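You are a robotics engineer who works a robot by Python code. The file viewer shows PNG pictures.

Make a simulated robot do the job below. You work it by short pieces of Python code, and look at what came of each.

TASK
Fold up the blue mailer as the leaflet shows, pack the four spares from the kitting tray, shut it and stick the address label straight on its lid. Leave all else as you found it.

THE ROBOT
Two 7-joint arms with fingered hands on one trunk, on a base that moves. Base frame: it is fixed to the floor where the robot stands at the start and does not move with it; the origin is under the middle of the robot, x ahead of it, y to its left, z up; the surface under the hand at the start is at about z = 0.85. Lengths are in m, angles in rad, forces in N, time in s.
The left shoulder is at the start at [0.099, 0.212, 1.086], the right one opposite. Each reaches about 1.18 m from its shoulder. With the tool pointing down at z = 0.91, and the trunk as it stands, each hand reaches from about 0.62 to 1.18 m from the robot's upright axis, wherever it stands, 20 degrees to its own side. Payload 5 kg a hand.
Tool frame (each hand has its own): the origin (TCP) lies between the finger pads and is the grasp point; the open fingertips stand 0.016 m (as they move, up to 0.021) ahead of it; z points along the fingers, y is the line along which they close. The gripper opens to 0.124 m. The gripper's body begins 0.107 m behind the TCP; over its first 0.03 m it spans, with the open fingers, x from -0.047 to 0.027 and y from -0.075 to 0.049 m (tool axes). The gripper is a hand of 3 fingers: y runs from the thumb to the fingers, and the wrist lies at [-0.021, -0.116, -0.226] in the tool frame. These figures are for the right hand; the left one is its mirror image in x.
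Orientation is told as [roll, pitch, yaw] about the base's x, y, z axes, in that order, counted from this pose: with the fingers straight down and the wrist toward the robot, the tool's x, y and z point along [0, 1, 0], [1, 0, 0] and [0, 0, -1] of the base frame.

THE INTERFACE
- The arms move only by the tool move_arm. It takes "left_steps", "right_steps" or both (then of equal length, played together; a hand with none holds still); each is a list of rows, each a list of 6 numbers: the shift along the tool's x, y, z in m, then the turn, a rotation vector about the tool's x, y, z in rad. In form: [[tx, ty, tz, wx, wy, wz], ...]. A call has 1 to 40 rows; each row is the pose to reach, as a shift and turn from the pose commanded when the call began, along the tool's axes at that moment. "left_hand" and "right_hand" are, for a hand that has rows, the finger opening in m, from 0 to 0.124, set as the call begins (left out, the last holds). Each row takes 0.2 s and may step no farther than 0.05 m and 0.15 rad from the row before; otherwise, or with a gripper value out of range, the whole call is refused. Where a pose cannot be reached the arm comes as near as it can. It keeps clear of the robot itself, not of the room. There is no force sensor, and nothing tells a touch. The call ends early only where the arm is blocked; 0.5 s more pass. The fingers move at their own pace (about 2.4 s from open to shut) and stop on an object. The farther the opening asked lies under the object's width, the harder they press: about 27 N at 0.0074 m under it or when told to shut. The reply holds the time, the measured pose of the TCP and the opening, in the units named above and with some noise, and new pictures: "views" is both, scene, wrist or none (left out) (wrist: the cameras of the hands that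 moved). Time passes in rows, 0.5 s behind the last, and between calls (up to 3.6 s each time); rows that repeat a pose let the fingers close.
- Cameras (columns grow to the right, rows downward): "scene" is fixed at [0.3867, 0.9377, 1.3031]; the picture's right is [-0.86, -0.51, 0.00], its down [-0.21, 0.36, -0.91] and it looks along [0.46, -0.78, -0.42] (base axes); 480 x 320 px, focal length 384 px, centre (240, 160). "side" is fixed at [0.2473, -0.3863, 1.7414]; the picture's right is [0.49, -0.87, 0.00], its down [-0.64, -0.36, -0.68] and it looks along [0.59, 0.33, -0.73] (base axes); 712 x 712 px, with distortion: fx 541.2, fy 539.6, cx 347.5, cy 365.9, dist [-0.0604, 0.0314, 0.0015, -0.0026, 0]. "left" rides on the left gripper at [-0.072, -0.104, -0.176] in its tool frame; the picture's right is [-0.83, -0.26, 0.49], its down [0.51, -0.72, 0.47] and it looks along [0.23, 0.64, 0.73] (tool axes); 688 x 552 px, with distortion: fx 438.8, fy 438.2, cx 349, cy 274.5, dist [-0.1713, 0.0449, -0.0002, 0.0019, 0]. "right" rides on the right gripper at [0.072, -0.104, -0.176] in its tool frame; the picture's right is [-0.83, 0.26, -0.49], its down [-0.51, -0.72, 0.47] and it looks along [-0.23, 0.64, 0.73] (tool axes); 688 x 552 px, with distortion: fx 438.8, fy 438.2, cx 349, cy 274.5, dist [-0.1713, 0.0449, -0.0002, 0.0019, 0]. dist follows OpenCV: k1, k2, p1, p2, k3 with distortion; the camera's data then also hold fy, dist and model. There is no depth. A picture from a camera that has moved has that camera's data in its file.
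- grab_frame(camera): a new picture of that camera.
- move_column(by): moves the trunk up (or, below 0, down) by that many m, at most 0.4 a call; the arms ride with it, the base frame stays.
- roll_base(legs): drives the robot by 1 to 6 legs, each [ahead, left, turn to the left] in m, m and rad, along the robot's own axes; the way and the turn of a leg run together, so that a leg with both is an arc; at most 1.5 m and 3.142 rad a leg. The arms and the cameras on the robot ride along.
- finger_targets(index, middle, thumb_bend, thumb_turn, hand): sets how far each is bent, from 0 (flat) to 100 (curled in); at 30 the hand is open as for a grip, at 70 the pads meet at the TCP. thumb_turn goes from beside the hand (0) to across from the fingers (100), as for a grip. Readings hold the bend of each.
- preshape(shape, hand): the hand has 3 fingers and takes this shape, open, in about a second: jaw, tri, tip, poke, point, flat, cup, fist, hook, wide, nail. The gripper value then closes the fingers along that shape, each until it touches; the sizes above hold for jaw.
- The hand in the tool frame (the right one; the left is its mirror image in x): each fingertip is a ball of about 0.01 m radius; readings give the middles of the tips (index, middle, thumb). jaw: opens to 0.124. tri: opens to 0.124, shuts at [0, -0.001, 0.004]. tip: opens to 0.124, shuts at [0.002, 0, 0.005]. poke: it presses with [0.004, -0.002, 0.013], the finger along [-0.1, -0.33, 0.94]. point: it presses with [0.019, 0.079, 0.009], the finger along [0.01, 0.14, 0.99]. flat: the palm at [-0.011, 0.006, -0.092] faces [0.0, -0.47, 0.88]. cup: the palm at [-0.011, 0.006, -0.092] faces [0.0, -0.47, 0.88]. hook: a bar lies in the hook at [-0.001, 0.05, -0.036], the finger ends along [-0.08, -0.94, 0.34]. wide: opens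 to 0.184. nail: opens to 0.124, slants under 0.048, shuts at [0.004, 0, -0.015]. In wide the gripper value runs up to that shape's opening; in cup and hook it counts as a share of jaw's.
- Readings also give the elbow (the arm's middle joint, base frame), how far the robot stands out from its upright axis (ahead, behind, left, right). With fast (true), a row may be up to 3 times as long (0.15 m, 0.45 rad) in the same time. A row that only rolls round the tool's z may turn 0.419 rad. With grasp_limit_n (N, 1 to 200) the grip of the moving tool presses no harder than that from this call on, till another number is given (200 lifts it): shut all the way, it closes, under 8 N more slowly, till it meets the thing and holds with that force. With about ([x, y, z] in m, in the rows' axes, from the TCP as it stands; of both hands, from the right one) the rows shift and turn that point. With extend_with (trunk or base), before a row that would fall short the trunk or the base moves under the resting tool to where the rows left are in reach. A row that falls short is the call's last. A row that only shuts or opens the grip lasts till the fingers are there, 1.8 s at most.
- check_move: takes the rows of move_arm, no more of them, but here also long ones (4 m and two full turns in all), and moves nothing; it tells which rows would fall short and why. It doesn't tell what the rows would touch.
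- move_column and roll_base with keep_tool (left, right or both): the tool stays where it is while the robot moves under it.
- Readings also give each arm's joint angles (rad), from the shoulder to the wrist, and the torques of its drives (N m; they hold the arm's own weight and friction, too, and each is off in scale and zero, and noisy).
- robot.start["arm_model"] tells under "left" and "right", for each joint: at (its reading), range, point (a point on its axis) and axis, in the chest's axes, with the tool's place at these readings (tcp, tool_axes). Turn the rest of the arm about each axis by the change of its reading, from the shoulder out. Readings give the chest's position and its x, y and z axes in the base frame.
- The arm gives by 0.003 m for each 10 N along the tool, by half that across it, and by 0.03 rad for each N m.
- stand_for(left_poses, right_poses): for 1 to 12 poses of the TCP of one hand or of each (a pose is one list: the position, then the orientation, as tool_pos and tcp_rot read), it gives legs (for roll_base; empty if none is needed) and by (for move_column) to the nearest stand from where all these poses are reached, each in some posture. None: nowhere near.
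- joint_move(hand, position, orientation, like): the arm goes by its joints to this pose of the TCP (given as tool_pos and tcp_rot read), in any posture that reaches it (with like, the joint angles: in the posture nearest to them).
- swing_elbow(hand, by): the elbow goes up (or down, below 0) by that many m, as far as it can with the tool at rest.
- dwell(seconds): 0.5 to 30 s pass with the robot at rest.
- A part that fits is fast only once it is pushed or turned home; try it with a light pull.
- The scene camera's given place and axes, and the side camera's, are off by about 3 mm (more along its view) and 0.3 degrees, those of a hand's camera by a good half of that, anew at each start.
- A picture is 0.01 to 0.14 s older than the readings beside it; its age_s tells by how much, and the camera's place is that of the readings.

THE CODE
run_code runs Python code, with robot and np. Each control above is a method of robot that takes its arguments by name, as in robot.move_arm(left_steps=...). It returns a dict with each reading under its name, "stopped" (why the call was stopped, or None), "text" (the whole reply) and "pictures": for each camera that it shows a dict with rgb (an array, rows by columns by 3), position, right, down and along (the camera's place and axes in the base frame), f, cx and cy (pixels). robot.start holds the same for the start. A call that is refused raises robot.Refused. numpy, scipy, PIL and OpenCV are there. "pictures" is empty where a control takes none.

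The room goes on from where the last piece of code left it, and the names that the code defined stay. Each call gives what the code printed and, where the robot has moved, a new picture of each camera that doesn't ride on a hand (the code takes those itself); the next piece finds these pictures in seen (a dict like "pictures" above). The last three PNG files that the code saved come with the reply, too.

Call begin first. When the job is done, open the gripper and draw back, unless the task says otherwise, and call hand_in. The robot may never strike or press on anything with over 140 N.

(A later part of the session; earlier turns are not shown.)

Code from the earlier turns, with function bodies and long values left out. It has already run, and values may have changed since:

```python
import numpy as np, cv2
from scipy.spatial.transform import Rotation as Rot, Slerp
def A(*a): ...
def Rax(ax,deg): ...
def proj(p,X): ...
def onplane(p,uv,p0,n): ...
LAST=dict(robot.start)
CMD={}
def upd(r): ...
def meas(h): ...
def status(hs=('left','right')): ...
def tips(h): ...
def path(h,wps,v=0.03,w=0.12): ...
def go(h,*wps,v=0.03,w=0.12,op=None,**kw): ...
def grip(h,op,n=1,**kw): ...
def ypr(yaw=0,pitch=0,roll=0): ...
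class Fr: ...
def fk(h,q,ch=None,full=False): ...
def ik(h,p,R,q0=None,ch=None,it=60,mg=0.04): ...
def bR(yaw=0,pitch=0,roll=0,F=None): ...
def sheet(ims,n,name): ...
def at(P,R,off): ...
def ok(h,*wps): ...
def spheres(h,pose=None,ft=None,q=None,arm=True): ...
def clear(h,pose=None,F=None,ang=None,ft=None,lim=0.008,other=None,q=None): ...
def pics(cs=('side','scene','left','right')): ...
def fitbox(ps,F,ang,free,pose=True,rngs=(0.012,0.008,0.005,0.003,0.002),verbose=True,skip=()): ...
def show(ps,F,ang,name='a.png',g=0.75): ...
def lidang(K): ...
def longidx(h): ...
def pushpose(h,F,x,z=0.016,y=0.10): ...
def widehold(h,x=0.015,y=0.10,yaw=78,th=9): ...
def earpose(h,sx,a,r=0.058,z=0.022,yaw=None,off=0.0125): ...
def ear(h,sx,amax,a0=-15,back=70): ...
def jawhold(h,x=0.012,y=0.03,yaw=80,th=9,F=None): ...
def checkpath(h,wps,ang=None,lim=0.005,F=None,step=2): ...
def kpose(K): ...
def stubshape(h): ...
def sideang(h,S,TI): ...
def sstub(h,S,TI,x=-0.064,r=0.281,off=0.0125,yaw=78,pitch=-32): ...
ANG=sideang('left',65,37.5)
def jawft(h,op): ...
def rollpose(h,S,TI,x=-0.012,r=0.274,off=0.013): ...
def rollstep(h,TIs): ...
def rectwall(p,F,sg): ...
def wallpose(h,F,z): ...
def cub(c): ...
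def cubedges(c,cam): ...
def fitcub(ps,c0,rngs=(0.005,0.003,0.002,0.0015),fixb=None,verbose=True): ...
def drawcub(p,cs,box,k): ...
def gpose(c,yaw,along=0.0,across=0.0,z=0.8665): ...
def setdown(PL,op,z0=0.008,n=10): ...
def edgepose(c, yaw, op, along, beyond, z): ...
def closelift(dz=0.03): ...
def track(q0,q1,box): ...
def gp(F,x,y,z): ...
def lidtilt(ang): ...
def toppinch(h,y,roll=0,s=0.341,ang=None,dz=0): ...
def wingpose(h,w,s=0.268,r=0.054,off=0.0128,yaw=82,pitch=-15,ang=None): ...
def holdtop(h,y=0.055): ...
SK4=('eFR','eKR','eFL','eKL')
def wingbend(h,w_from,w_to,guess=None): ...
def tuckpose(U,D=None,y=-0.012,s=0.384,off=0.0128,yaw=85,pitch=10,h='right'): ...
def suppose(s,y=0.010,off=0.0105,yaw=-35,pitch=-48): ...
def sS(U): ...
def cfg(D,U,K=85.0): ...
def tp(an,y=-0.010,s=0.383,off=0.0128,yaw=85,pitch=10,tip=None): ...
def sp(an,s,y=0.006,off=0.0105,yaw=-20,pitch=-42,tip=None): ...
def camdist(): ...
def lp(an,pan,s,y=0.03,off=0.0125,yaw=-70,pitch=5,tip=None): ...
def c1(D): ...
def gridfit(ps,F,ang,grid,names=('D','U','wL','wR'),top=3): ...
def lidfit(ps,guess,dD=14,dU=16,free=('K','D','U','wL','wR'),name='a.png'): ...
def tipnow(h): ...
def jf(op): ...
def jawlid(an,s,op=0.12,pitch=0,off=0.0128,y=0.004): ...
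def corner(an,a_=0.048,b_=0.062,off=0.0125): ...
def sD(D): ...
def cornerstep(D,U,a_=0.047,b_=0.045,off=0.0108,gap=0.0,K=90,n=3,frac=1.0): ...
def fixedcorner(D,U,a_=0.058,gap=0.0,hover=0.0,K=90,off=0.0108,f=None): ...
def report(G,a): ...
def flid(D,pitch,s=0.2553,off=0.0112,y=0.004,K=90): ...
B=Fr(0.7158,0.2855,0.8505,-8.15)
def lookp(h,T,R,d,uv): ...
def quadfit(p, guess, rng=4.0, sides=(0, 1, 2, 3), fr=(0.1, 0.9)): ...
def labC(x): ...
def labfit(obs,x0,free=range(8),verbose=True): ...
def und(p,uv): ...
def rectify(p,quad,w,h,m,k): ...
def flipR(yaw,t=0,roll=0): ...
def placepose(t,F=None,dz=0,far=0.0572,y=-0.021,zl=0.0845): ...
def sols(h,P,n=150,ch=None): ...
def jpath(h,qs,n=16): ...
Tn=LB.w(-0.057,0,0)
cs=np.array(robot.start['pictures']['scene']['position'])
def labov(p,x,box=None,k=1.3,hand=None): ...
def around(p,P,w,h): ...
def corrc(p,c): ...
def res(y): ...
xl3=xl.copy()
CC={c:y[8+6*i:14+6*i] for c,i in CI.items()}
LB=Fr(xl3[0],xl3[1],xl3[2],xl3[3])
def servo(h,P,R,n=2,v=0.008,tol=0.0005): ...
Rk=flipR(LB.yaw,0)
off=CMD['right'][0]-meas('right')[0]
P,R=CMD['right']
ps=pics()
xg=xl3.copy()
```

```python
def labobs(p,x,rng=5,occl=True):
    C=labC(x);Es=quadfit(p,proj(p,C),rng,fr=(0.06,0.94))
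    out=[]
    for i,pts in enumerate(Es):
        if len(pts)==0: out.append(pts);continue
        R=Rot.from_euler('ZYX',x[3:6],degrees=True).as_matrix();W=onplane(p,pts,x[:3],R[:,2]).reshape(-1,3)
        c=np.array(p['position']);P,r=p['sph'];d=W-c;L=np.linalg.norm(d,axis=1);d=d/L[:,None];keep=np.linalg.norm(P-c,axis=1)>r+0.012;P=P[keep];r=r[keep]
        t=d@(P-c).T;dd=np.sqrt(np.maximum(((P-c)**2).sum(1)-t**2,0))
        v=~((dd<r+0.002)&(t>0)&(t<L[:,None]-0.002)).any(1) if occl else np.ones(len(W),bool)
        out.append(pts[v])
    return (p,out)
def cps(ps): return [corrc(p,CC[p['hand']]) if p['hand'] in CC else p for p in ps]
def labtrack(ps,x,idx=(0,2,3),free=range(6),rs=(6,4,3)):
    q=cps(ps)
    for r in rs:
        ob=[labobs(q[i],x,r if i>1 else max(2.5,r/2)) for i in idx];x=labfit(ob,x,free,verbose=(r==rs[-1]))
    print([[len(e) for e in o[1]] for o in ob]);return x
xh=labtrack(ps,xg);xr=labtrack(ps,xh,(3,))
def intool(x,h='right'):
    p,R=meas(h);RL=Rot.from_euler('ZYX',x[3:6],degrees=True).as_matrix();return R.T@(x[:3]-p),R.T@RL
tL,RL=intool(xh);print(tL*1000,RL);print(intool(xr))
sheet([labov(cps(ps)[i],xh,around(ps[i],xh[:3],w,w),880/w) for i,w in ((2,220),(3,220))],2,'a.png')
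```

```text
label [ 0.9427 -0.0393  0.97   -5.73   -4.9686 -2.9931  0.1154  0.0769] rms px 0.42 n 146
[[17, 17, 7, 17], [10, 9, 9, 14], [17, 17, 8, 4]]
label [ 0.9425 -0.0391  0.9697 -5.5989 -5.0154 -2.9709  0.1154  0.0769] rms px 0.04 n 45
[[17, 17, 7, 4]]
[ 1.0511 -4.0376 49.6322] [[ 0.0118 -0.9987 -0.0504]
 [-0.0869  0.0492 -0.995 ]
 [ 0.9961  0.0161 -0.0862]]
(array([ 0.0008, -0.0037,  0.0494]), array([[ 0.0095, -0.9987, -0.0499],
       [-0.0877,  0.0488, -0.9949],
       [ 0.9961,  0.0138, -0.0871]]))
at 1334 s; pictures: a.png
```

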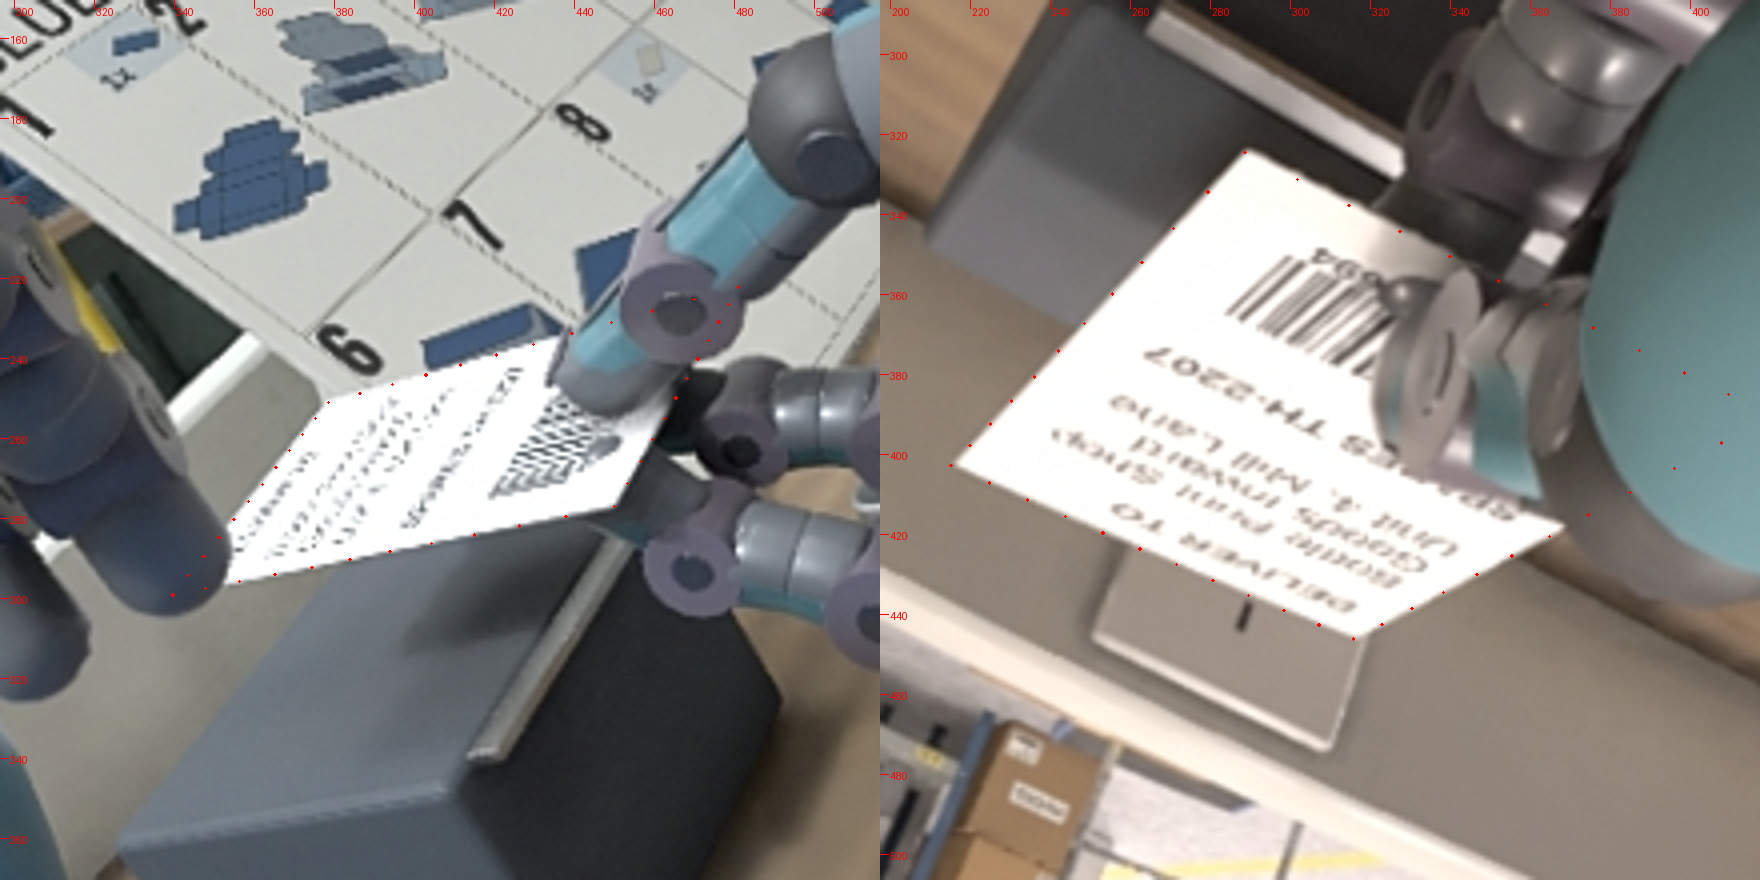

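```python
fr=np.array(LAST['right_fingertips']);fl=np.array(LAST['left_fingertips'])
ZL=0.0848;LL=xl3[6]/2
def labpose(t,dz=0,dx=0,dy=0,dyaw=0,roll=0,F=None):
    F=F or B;Rl=F.R@Rax([0,0,1],dyaw)@Rax([1,0,0],roll)@Rax([0,1,0],t);c=F.w(LL+dx,-0.021+dy,ZL+dz)-Rl[:,0]*LL
    R=Rl@RL.T;return (c-R@tL,R)
def pinpose(X,Y,Z,yaw=-70,pitch=8,roll=0): return at(B.w(X,Y,Z),bR(yaw,pitch,roll,F=B),fl[0])
for t in (16,18,20,22):
    P=labpose(t);print(t,(B.l(P[0])*1000).round(1),clear('right',P,B,ANG,ft=fr,lim=0.015))
qR=np.array(LAST['right_joint angles']);qL=np.array(LAST['left_joint angles'])
Ph=labpose(19,0.04)
WR=[(A(0.80,0.02,1.04),flipR(-6,12)),(A(0.70,0.18,1.05),flipR(-7,20)),Ph]
SBY=pinpose(0.05,0.07,0.17)
WL=[(A(0.80,0.27,1.04),ypr(-70,-10)),SBY]
for P in path('left',WL,v=0.04,w=0.15):
    qL,e=ik('left',*P,q0=qL);el=fk('left',qL,full=True)[3][3];print('L',P[0].round(3),'%.4f'%e,qL.round(2),'cam %.2f'%np.linalg.norm(el-cs),clear('left',P,B,ANG,lim=0.03,q=qL,other=spheres('right')))
sL=spheres('left',SBY,q=qL)
for P in path('right',WR+[labpose(19)],v=0.04,w=0.15):
    qR,e=ik('right',*P,q0=qR);print('R',P[0].round(3),'%.4f'%e,qR.round(2),clear('right',P,B,ANG,lim=0.03,q=qR,other=sL))
PP=pinpose(0.0467,-0.021,ZL+0.0125);q_,e=ik('left',*PP,q0=qL);print(q_,e,clear('left',PP,B,ANG,lim=0.03,q=q_,other=spheres('right',labpose(19),q=qR)))
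print(ok('left',*WL,PP));print(ok('right',*WR,labpose(19)))
```

```text
16 [-45.6 -20.6 114.7] F:i1 13,i2 13,m1 3,m2 0 | D:i1 14,i2 10,i3 10,m1 6,m2 -4,m3 -1 | U:i1 14,i2 11,m1 5,m2 -3,m3 10
18 [-44.4 -20.6 118.3] F:m1 6,m2 5 | D:i2 14,i3 13,m1 8,m2 1,m3 3 | U:m1 7,m2 2,m3 13
20 [-43.2 -20.6 121.9] F:m1 10,m2 9 | D:m1 11,m2 6,m3 7 | U:m1 10,m2 6
22 [-41.9 -20.6 125.4] F:m1 15,m2 14 | D:m1 14,m2 10,m3 12 | U:m1 14,m2 11
L [0.873 0.16  1.003] 0.0001 [ 1.78  0.43 -1.25  1.25  1.57 -0.53 -0.34] cam 0.34 
L [0.855 0.187 1.012] 0.0000 [ 1.82  0.48 -1.27  1.31  1.58 -0.63 -0.31] cam 0.31 
L [0.837 0.215 1.021] 0.0000 [ 1.86  0.53 -1.29  1.36  1.59 -0.73 -0.29] cam 0.28 
L [0.818 0.242 1.031] 0.0000 [ 1.9   0.57 -1.31  1.41  1.62 -0.83 -0.28] cam 0.26 
L [0.8  0.27 1.04] 0.0000 [ 1.93  0.6  -1.32  1.44  1.64 -0.93 -0.28] cam 0.24 
L [0.794 0.301 1.038] 0.0000 [ 1.95  0.63 -1.33  1.44  1.67 -1.02 -0.33] cam 0.23 
L [0.787 0.333 1.036] 0.0000 [ 1.97  0.65 -1.35  1.45  1.7  -1.1  -0.37] cam 0.21 
L [0.781 0.364 1.034] 0.0000 [ 1.99  0.67 -1.36  1.44  1.72 -1.18 -0.42] cam 0.20 
L [0.775 0.396 1.032] 0.0000 [ 2.01  0.69 -1.38  1.44  1.73 -1.26 -0.46] cam 0.19 
R [ 0.87  -0.021  0.985] 0.0000 [ 2.28  0.73 -2.13  1.56  0.81 -0.63 -1.84] 
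R [ 0.847 -0.008  1.003] 0.0000 [ 2.34  0.74 -2.15  1.63  0.91 -0.69 -1.88] 
R [0.823 0.006 1.022] 0.0000 [ 2.4   0.75 -2.16  1.7   1.   -0.75 -1.92] 
R [0.8  0.02 1.04] 0.0000 [ 2.46  0.76 -2.16  1.76  1.1  -0.81 -1.95] 
R [0.78  0.052 1.042] 0.0000 [ 2.47  0.74 -2.15  1.82  1.1  -0.87 -1.9 ] 
R [0.76  0.084 1.044] 0.0000 [ 2.49  0.72 -2.14  1.88  1.12 -0.92 -1.84] 
R [0.74  0.116 1.046] 0.0000 [ 2.5   0.69 -2.13  1.93  1.14 -0.97 -1.79] 
R [0.72  0.148 1.048] 0.0000 [ 2.51  0.65 -2.11  1.97  1.17 -1.02 -1.73] 
R [0.7  0.18 1.05] 0.0000 [ 2.52  0.61 -2.09  2.01  1.2  -1.06 -1.68] 
R [0.69  0.21  1.037] 0.0000 [ 2.5   0.57 -2.08  2.02  1.2  -1.07 -1.61] 
R [0.68  0.241 1.024] 0.0000 [ 2.48  0.52 -2.06  2.02  1.21 -1.08 -1.55] 
R [0.669 0.271 1.011] 0.0000 [ 2.46  0.47 -2.05  2.02  1.22 -1.09 -1.49] 
R [0.669 0.271 0.971] 0.0000 [ 2.4   0.46 -2.08  2.02  1.14 -1.07 -1.45] F:i1 21,i2 20,i3 28,m1 8,m2 7,m3 21 | D:i1 20,i2 16,i3 15,m1 9,m2 3,m3 5 | U:i1 21,i2 18,i3 23,m1 9,m2 4,m3 14
[ 1.9486  0.5672 -1.4353  1.4328  1.6339 -1.15   -0.3607] 0.00014637669250366125 K:i3 26,m2 19,m3 7 | D:i2 21,i3 2,m2 18,m3 3,t3 17
OK
OK
at 1334 s; pictures: scene, side
```

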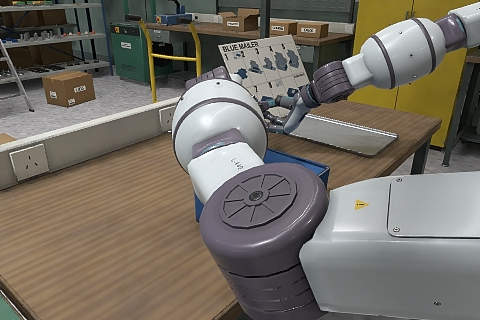

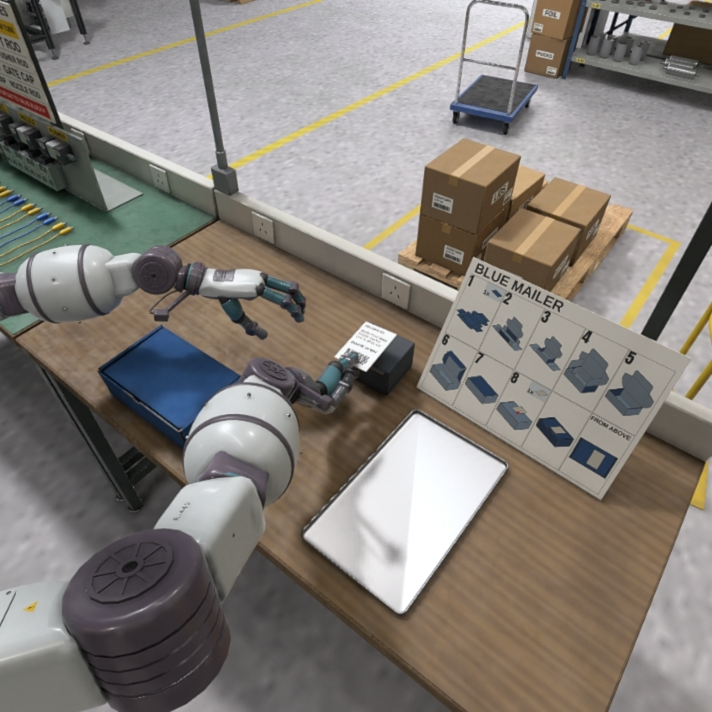

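```python
def pinpose(X,Y,Z,yaw=-60,pitch=8,roll=0): return at(B.w(X,Y,Z),bR(yaw,pitch,roll,F=B),fl[0])
SBY=pinpose(0.05,0.06,0.16)
go('left',(A(0.82,0.24,1.03),ypr(-66,-12)),v=0.03);print(camdist(),LAST['left_elbow'])
go('left',SBY,v=0.03);print(camdist(),LAST['left_elbow'])
Ph=labpose(20,0.04)
go('right',*WR[:2],Ph,v=0.025,w=0.08)
upd(robot.dwell(seconds=1.0));ps=pics();print(np.array(LAST['right_fingertips']),LAST['right_elbow'])
def labnow():
    p,R=meas('right');return np.r_[p+R@tL,Rot.from_matrix(R@RL).as_euler('ZYX',degrees=True),xl3[6:]]
xh=labtrack(ps,labnow());print(intool(xh))
G,a=fitbox(cps(ps),B,ANG,['K','D','F'],skip=SK4,rngs=(0.004,0.003,0.002))
print((G.l(labC(xh))*1000).round(1),xh[3]-G.yaw)
show(cps(ps),G,a,'a.png')
```

```text
left p [0.8201 0.2393 1.0282] rpy [  0.2 -12.3 -66.1] err mm [ 0.1 -0.7 -1.8] deg [-0.2 -0.3 -0. ] op 0.0757 bend [45.0, 45.0, 46.0, 100.0] q [ 1.92  0.55 -1.33  1.4   1.57 -0.86 -0.2 ]
0.194 [0.5083, 0.7459, 1.1686]
left p [0.7661 0.3842 1.0225] rpy [  0.4   7.8 -68.4] err mm [ 1.1 -0.8  0.2] deg [-0.  -0.4 -0.3] op 0.0757 bend [45.0, 45.0, 46.0, 100.0] q [ 2.02  0.71 -1.41  1.53  1.63 -1.2  -0.22]
0.113 [0.4859, 0.8162, 1.2061]
right p [0.6707 0.2731 1.0105] rpy [ -6.5  64.9 165.3] err mm [ 0.6  1.8 -1.9] deg [-0.2  0.  -0.3] op 0.0 bend [71.0, 70.0, 71.0, 100.0] q [ 2.44  0.47 -2.03  2.01  1.24 -1.1  -1.51]
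[[ 0.0082  0.0073  0.0041]
 [-0.0149  0.0077  0.0042]
 [ 0.0012 -0.0092  0.0027]] [0.3538, -0.0704, 1.3738]
label [ 0.7164  0.2659  0.9936 -8.726  20.3158  1.3349  0.1154  0.0769] rms px 0.45 n 147
[[16, 17, 5, 11], [17, 12, 7, 17], [17, 17, 7, 4]]
(array([ 0.0009, -0.0039,  0.0492]), array([[ 0.0208, -0.9995, -0.0227],
       [-0.081 ,  0.0209, -0.9965],
       [ 0.9965,  0.0226, -0.0805]]))
Fr(0.7144,0.2853,0.8505,-8.30) E [130.1 -25.4] {'K': 91.5, 'D': 87.2, 'F': 88.0} n [181, 0, 223, 166] med mm 0.42
[[ 59.5  19.2 123.9]
 [ 58.3 -57.7 122.2]
 [-49.8 -56.9 162.3]
 [-48.6  20.  163.9]] -0.423989866465897
at 1343 s; pictures: scene, side, a.png
```

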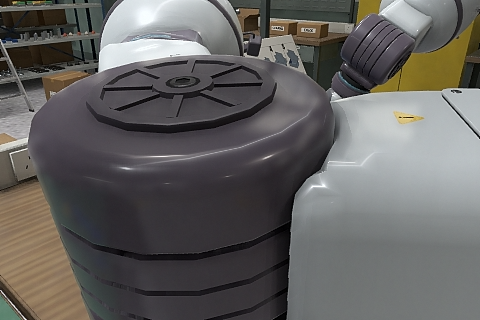

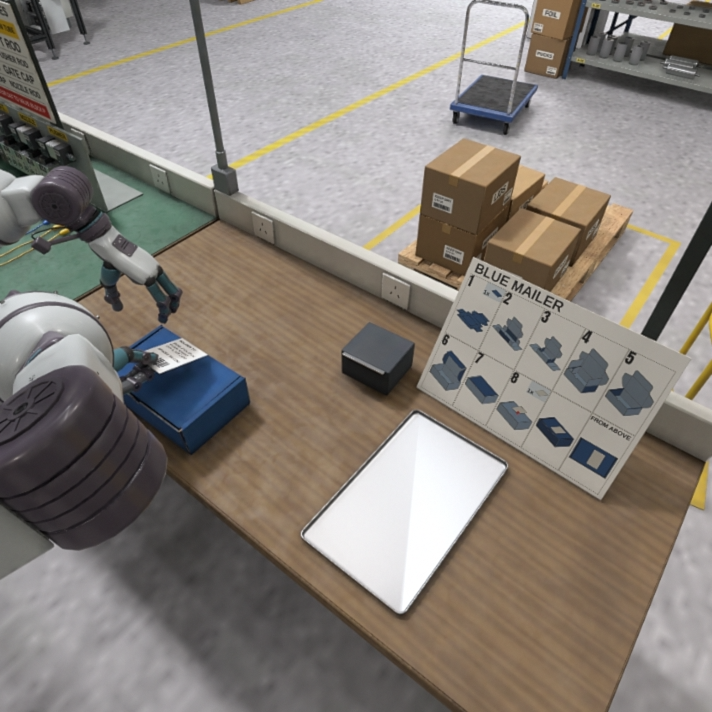

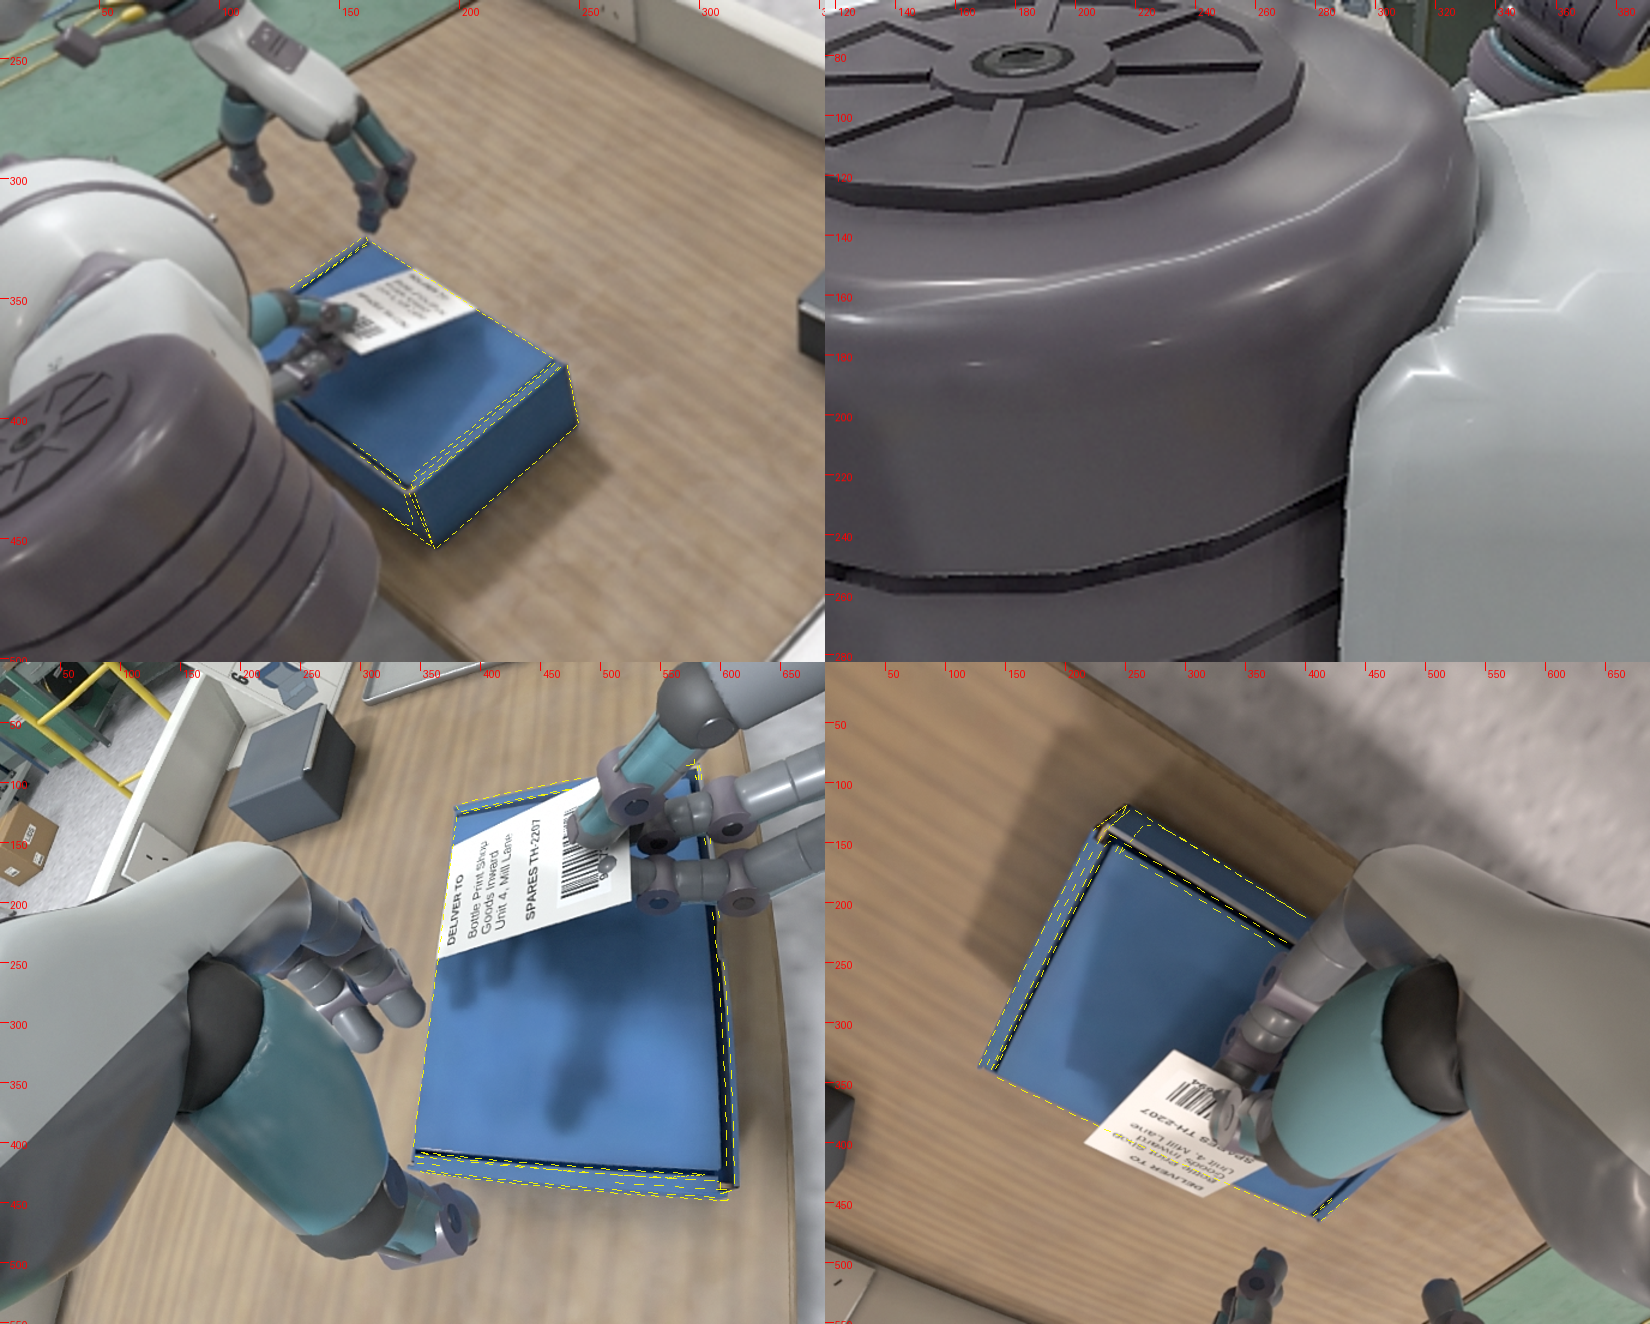

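```python
tL,RL=intool(xh);B=Fr(*G.o,G.yaw);ANG.update(K=91.5,D=87.6,F=87)
upd(robot.swing_elbow(hand='left',by=-0.08));print(camdist(),LAST['left_elbow']);status(['left'])
go('right',labpose(20,0.015),v=0.01,quiet=True)
go('right',labpose(20,0.006),v=0.005)
upd(robot.dwell(seconds=0.5))
def meas_lab(x0=None,idx=(0,2,3),name='a.png'):
    global ps,xh,G,a
    ps=pics();q=cps(ps)
    xh=labtrack(ps,labnow() if x0 is None else x0,idx)
    G,a=fitbox(q,B,ANG,['K','D','F'],skip=SK4,rngs=(0.003,0.002))
    C=G.l(labC(xh))*1000;print(C.round(1).tolist(),'centre',C.mean(0).round(1),'dyaw %.2f'%(xh[3]-G.yaw),'tilt %.1f roll %.1f'%(xh[4],xh[5]))
    sheet([labov(q[i],xh,around(q[i],xh[:3],w,w),880/w) for i,w in ((2,360),(3,300))],2,name)
meas_lab();print(intool(xh));print(np.array(LAST['right_fingertips']))
```

```text
0.178 [0.4852, 0.7933, 1.1256]
left p [0.7675 0.3834 1.0217] rpy [  0.1   7.8 -68.4] err mm [ 2.5 -1.6 -0.6] deg [-0.1 -0.2 -0.2] op 0.0757 bend [45.0, 45.0, 46.0, 100.0] q [ 1.78  0.64 -1.04  1.52  1.43 -1.4  -0.23]
right p [0.6704 0.2711 0.9763] rpy [ -4.1  65.3 168.7] err mm [ 1.5  0.5 -1.7] deg [ 0.1 -0.   0.1] op 0.0 bend [71.0, 70.0, 71.0, 100.0] q [ 2.41  0.46 -2.07  2.01  1.17 -1.09 -1.49]
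label [ 0.7162  0.2648  0.9585 -7.9897 19.9931  0.2549  0.1154  0.0769] rms px 0.60 n 149
[[16, 17, 6, 11], [17, 13, 7, 17], [17, 17, 8, 3]]
Fr(0.7140,0.2851,0.8505,-8.22) E [129.7 -25.7] {'K': 91.6, 'D': 87.2, 'F': 86.9} n [180, 14, 225, 188] med mm 0.41
[[59.3, 18.9, 88.4], [59.5, -58.0, 88.1], [-49.0, -58.5, 127.5], [-49.1, 18.5, 127.8]] centre [  5.2 -19.8 108. ] dyaw 0.23 tilt 20.0 roll 0.3
(array([ 0.0007, -0.0027,  0.0498]), array([[ 0.0162, -0.9996, -0.0221],
       [-0.081 ,  0.0207, -0.9965],
       [ 0.9966,  0.018 , -0.0807]]))
[[ 0.0082  0.0073  0.0041]
 [-0.0149  0.0077  0.0042]
 [ 0.0012 -0.0092  0.0027]]
at 1346 s; pictures: scene, side, a.png
```

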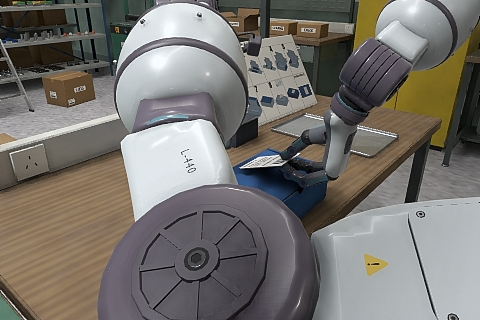

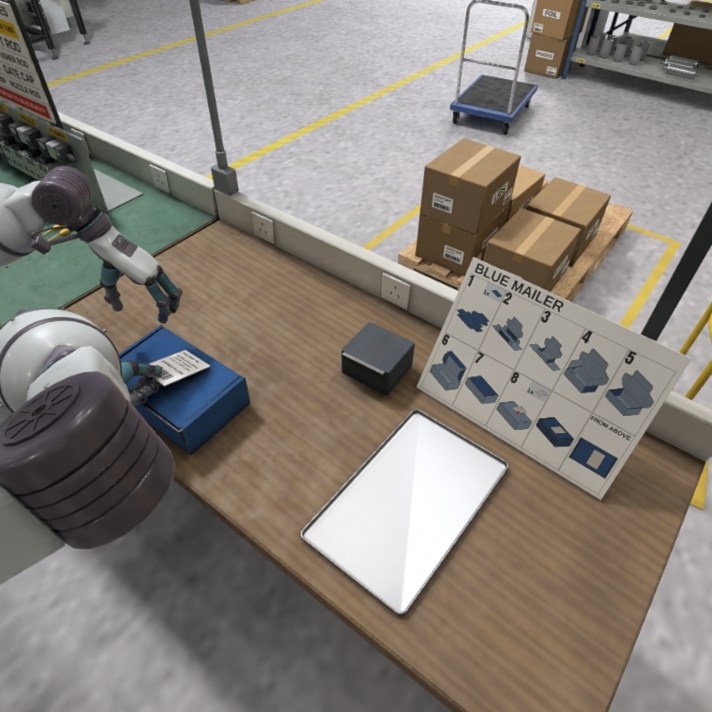

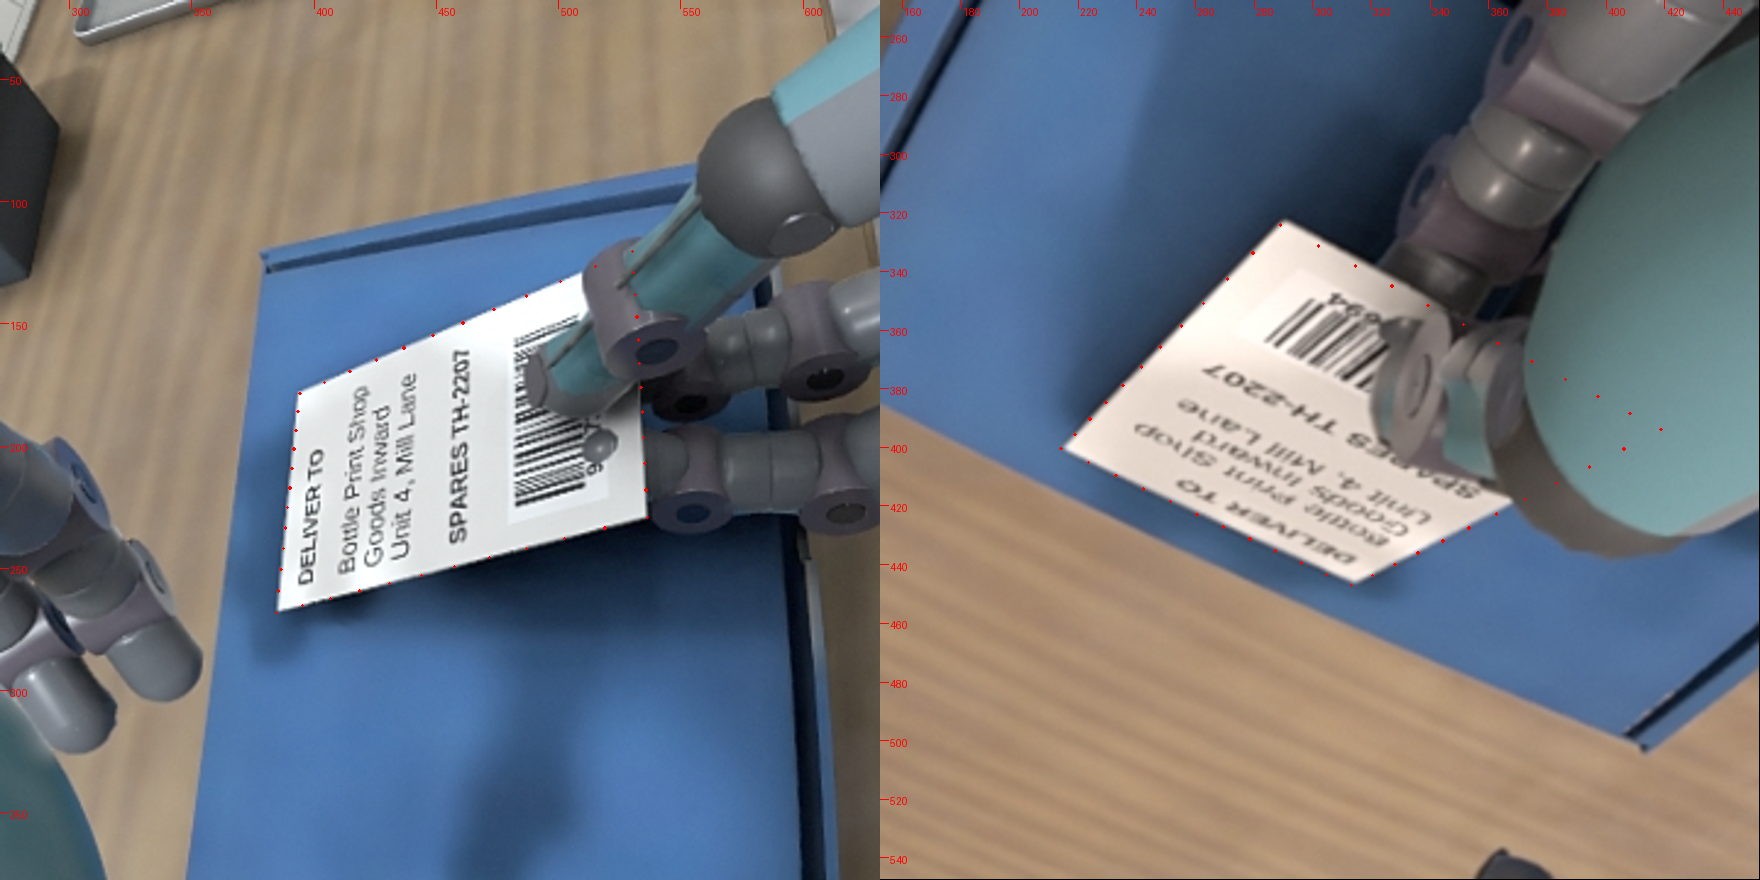

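```python
B=Fr(0.7142,0.2852,0.8505,-8.25)
P,R=CMD['right']
go('right',(P+B.R@A(-0.002,-0.001,-0.001),R),v=0.003,quiet=True)
P,R=CMD['right']
go('right',(P+B.R@A(0,0,-0.004),R),v=0.002)
upd(robot.dwell(seconds=0.5))
meas_lab();print(intool(xh));print(np.array(LAST['right_fingertips']));print(clear('right',None,G,a,lim=0.012))
```

```text
right p [0.6681 0.2693 0.9713] rpy [ -4.2  65.3 168.6] err mm [ 1.3 -0.6 -1.7] deg [ 0.1 -0.  -0. ] op 0.0 bend [71.0, 71.0, 71.0, 100.0] q [ 2.4   0.46 -2.07  2.02  1.16 -1.09 -1.48]
label [ 0.7139  0.265   0.9546 -7.3403 20.1376  2.3387  0.1154  0.0769] rms px 0.51 n 153
[[17, 17, 6, 12], [17, 13, 7, 17], [17, 17, 8, 5]]
Fr(0.7136,0.2852,0.8505,-8.12) E [129.4 -25.6] {'K': 91.2, 'D': 87.5, 'F': 87.3} n [179, 25, 229, 186] med mm 0.38
[[57.3, 19.2, 85.7], [57.3, -57.7, 82.8], [-51.0, -59.2, 122.5], [-51.0, 17.7, 125.4]] centre [  3.2 -20.  104.1] dyaw 0.78 tilt 20.1 roll 2.3
(array([-0.0013, -0.0039,  0.0489]), array([[ 0.0057, -0.9999,  0.0105],
       [-0.0782, -0.0109, -0.9969],
       [ 0.9969,  0.0048, -0.0783]]))
[[ 0.008   0.0077  0.0049]
 [-0.0149  0.0077  0.0042]
 [ 0.0013 -0.0091  0.0031]]
F:m1 9,m2 8 | D:m1 9,m2 3,m3 6 | U:m1 9,m2 4
at 1348 s; pictures: scene, side, a.png
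```

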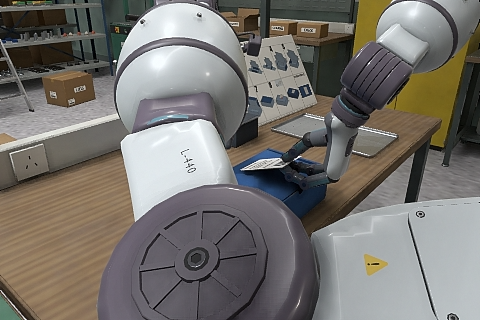

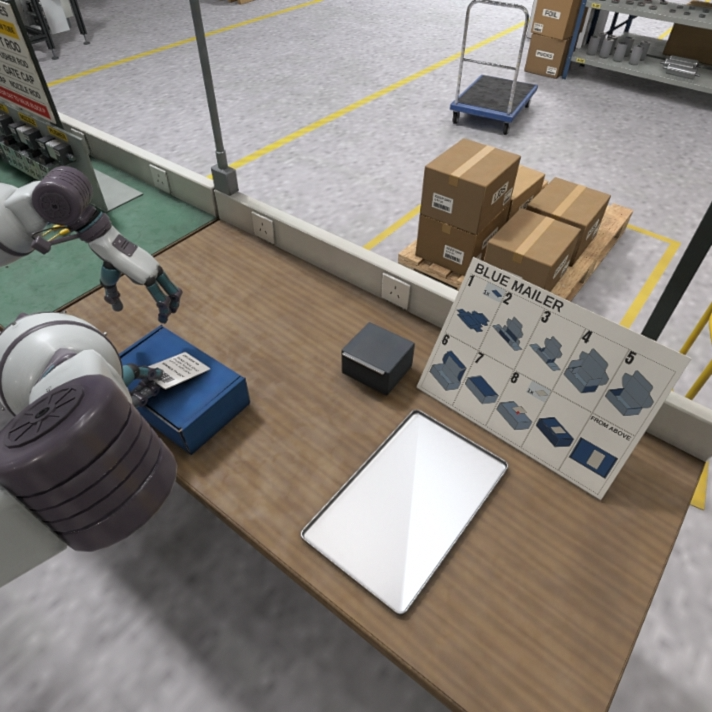

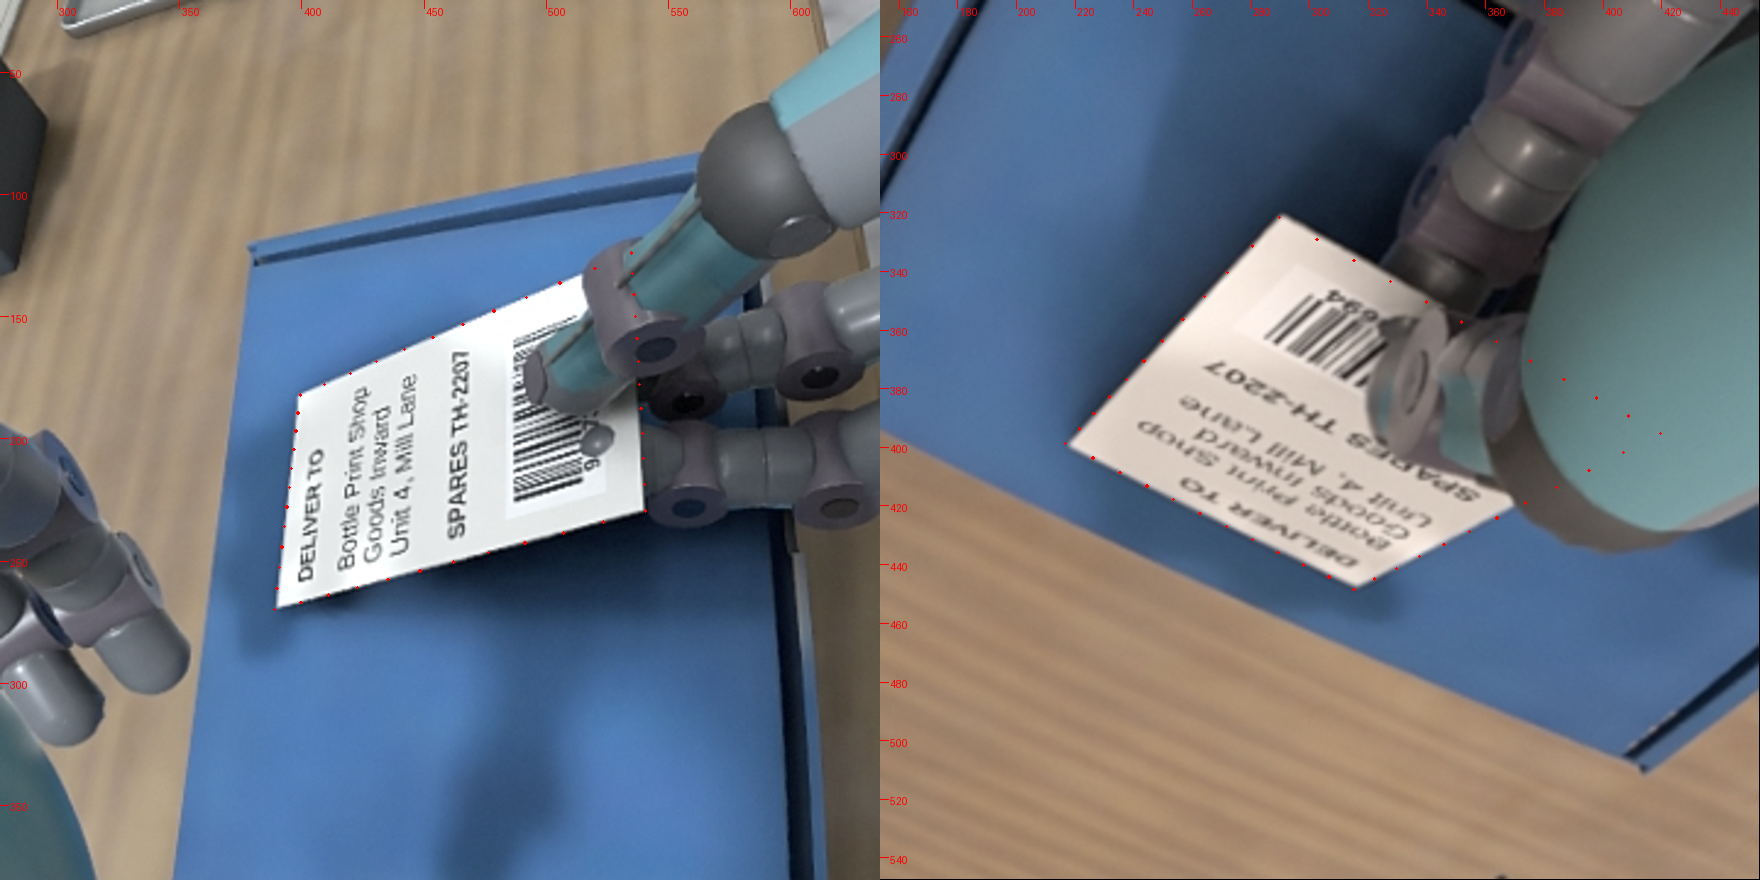

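```python
fl=np.array(LAST['left_fingertips']);B=Fr(0.7139,0.2852,0.8505,-8.2)
w=[pinpose(0.0463,-0.0195,0.135),pinpose(0.0463,-0.0195,0.106)]
for P in path('left',w,v=0.02): print(clear('left',P,lim=0.03,other=spheres('right')),end=';')
go('left',w[0],v=0.02,quiet=True);go('left',w[1],v=0.01)
upd(robot.dwell(seconds=0.5))
e=B.w(0.0463,-0.0195,0.106)-tips('left')[0];print('err',e*1000);e[2]=0
P,R=CMD['left'];go('left',(P+e,R),v=0.004,quiet=True)
for k in range(5):
    P,R=CMD['left'];go('left',(P+A(0,0,-0.002),R),v=0.002,quiet=True)
    print(k,(B.l(tips('left'))*1000).round(1).tolist(),'cmd z',round(B.l(CMD['left'][0]+CMD['left'][1]@fl[0])[2]*1000,1),((np.array(LAST['left_fingertips'])-fl)[0]*1000).round(1))
meas_lab(xh);print(np.array(LAST['right_fingertips']),camdist())
```

```text
;;;;;;;left p [0.7489 0.3072 0.9684] rpy [  0.2   8.  -68.4] err mm [0.7 0.7 0.1] deg [ 0.  -0.2 -0.2] op 0.0757 bend [45.0, 45.0, 46.0, 100.0] q [ 1.73  0.54 -1.08  1.52  1.32 -1.35 -0.14]
err [-0.5671 -0.6335 -0.0292]
0 [[46.7, -19.8, 103.1], [68.6, -6.7, 104.2], [7.2, 68.1, 118.6]] cmd z 104.0 [0. 0. 0.]
1 [[45.4, -20.2, 101.4], [67.2, -7.1, 102.5], [5.9, 67.7, 116.9]] cmd z 102.0 [0. 0. 0.]
2 [[46.1, -21.2, 99.5], [68.0, -8.1, 100.6], [6.6, 66.7, 115.0]] cmd z 100.0 [0. 0. 0.]
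3 [[45.7, -19.1, 100.9], [67.1, -6.8, 100.9], [5.7, 68.0, 114.6]] cmd z 98.0 [ 0.8 -0.7 -1. ]
4 [[47.1, -19.5, 99.3], [67.7, -7.3, 100.5], [6.3, 67.6, 114.0]] cmd z 96.0 [ 1.6 -0.2  0.2]
label [ 0.7133  0.2647  0.9543 -7.3485 21.2319  0.837   0.1154  0.0769] rms px 0.76 n 131
[[9, 17, 6, 12], [9, 13, 7, 17], [11, 17, 8, 5]]
Fr(0.7133,0.2850,0.8505,-7.99) E [129.2 -25.9] {'K': 91.7, 'D': 87.2, 'F': 87.2} n [161, 18, 84, 165] med mm 0.39
[[56.3, 19.0, 83.4], [56.8, -57.9, 82.4], [-50.8, -59.1, 124.1], [-51.2, 17.8, 125.2]] centre [  2.8 -20.1 103.8] dyaw 0.64 tilt 21.2 roll 0.8
[[ 0.008   0.0077  0.0049]
 [-0.0149  0.0077  0.0042]
 [ 0.0004 -0.0081  0.0034]] 0.232
at 1355 s; pictures: scene, side, a.png
```

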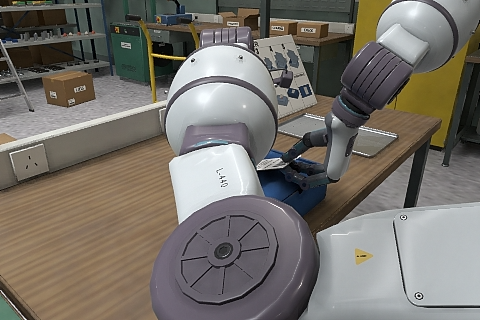

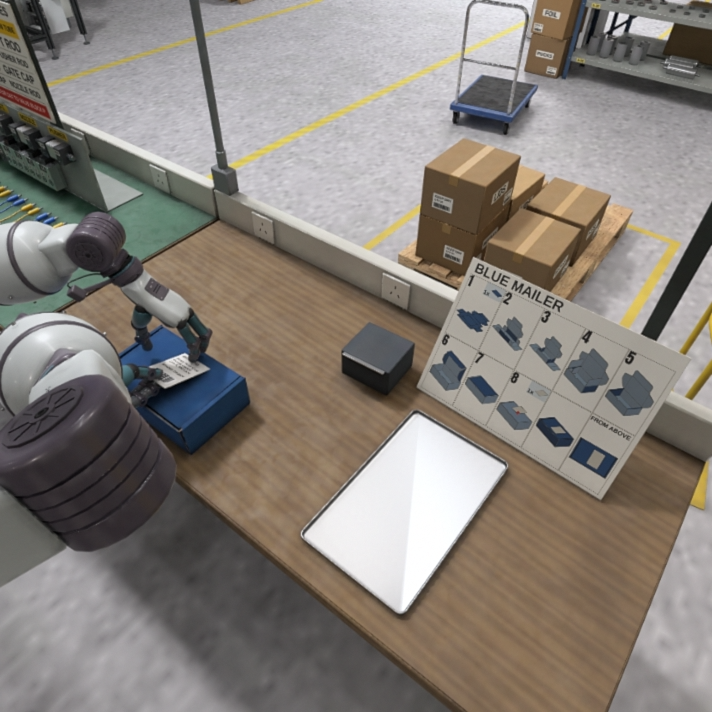

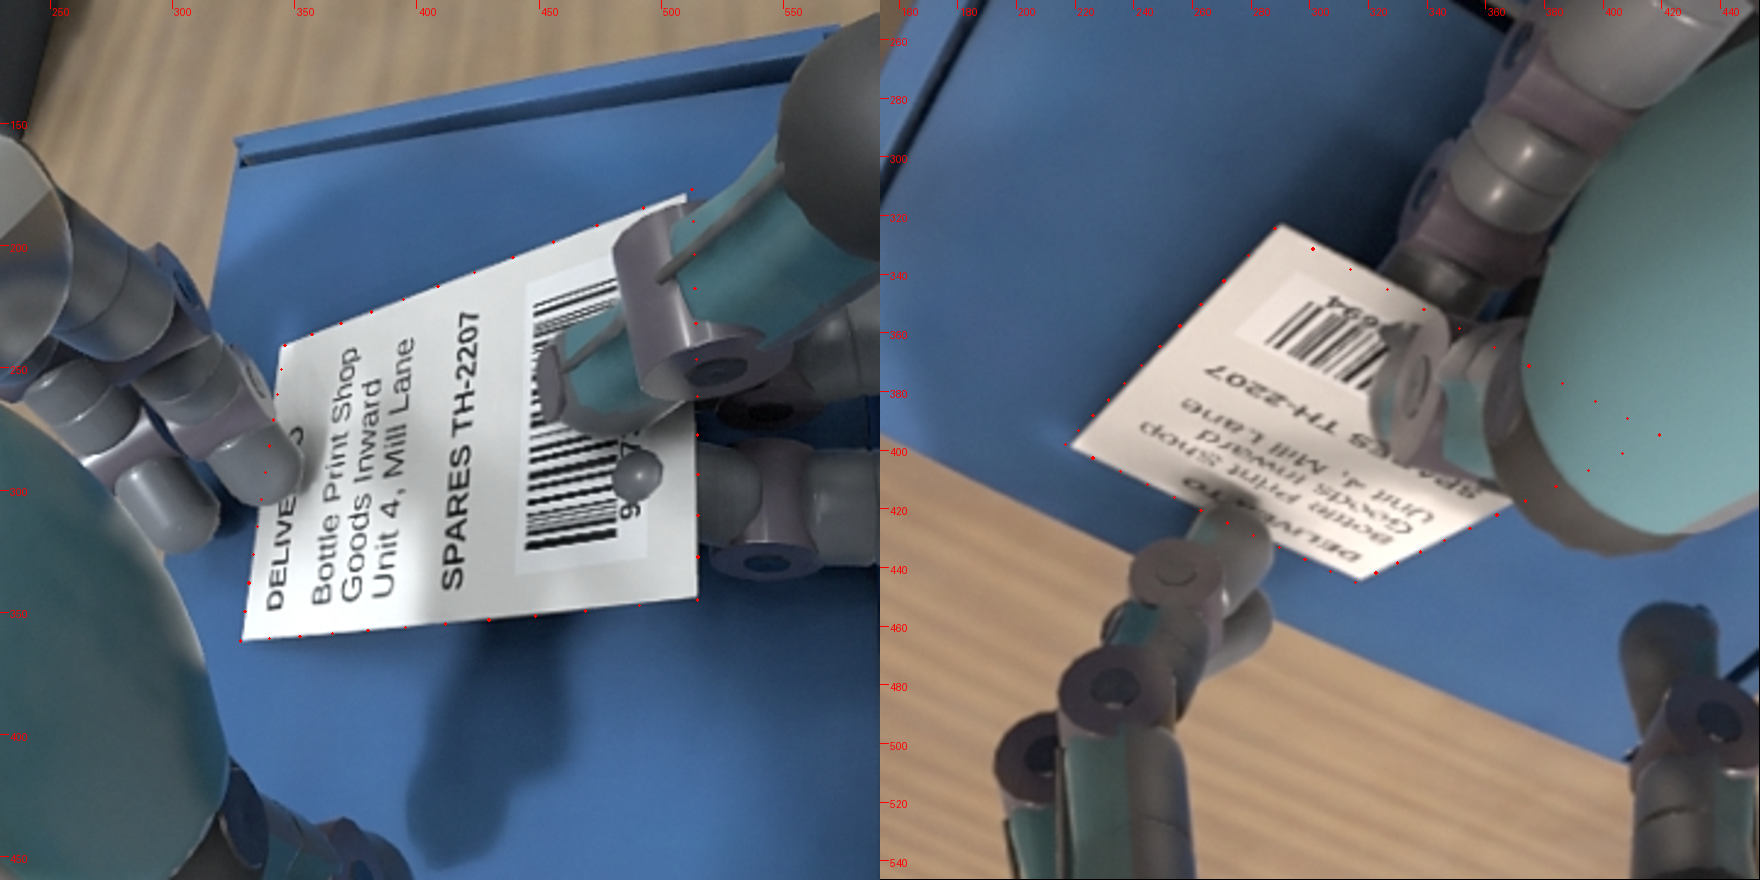

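```python
upd(robot.finger_targets(index=70,middle=70,thumb_bend=60,hand='right'))
upd(robot.dwell(seconds=1.0));print(np.array(LAST['right_fingertips']),LAST['right_bend']);status()
meas_lab(xh);print((G.l(tips('right'))*1000).round(1),(G.l(tips('left'))*1000).round(1))
fr=np.array(LAST['right_fingertips']);P,R=meas('right')
for dx,dz in [(0,0),(-0.005,0),(-0.01,-0.002),(-0.015,-0.003),(-0.02,-0.004),(-0.025,-0.005),(-0.03,-0.006),(-0.04,-0.006)]:
    print(dx,dz,clear('right',(P+B.R@A(dx,0,dz),R),G,a,ft=fr,lim=0.008))
```

```text
[[ 0.0082  0.0094  0.0052]
 [-0.0163  0.0103  0.005 ]
 [-0.0015 -0.0242  0.0031]] [70.0, 70.0, 62.0, 100.0]
left p [0.7489 0.3059 0.9597] rpy [ -0.1   7.2 -68.2] err mm [ 1.3 -0.   1.4] deg [-0.8 -0.2  0. ] op 0.0766 bend [45.0, 45.0, 46.0, 100.0] q [ 1.72  0.54 -1.09  1.52  1.32 -1.32 -0.14]
right p [0.666  0.2703 0.9708] rpy [ -4.2  65.3 168.6] err mm [-0.8  0.4 -2.2] deg [ 0.1 -0.  -0. ] op 0.0188 bend [70.0, 70.0, 62.0, 100.0] q [ 2.4   0.46 -2.07  2.02  1.16 -1.09 -1.48]
label [ 0.7142  0.264   0.9535 -7.0595 21.9563  1.012   0.1154  0.0769] rms px 0.71 n 123
[[8, 17, 14, 9], [9, 10, 10, 17], [12, 17, 0, 0]]
Fr(0.7141,0.2851,0.8505,-8.33) E [129.9 -25.7] {'K': 92.3, 'D': 86.8, 'F': 87.0} n [161, 22, 77, 167] med mm 0.41
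[[56.0, 18.8, 82.1], [57.2, -58.1, 80.8], [-49.8, -60.5, 124.0], [-51.0, 16.4, 125.2]] centre [  3.1 -20.8 103. ] dyaw 1.27 tilt 22.0 roll 1.0
[[-44.6 -29.5 109.3]
 [-45.4  -5.  109.4]
 [-32.6 -20.6 141. ]] [[ 46.8 -20.1  97.8]
 [ 68.7  -6.7  99. ]
 [  6.9  67.8 112.3]]
0 0 F:m2 7 | D:m2 2,m3 4 | U:m2 3
-0.005 0 F:m2 7 | D:m2 2,m3 4 | U:m2 3
-0.01 -0.002 F:m2 5 | D:m2 1,m3 2 | U:m2 2,m3 5
-0.015 -0.003 F:m2 5,m3 7 | D:m2 0,m3 1 | U:m2 1,m3 2
-0.02 -0.004 F:m2 4,m3 5 | D:m2 -1,m3 -0 | U:m2 0,m3 1
-0.025 -0.005 F:m2 4,m3 4 | D:i3 7,m2 1,m3 1 | U:m2 1,m3 2
-0.03 -0.006 F:m2 5,m3 5 | D:i3 6,m2 4,m3 2 | U:i3 8,m2 4,m3 2
-0.04 -0.006 D:i3 6,m3 6 | U:i3 7,m3 6
at 1357 s; pictures: scene, side, a.png
```

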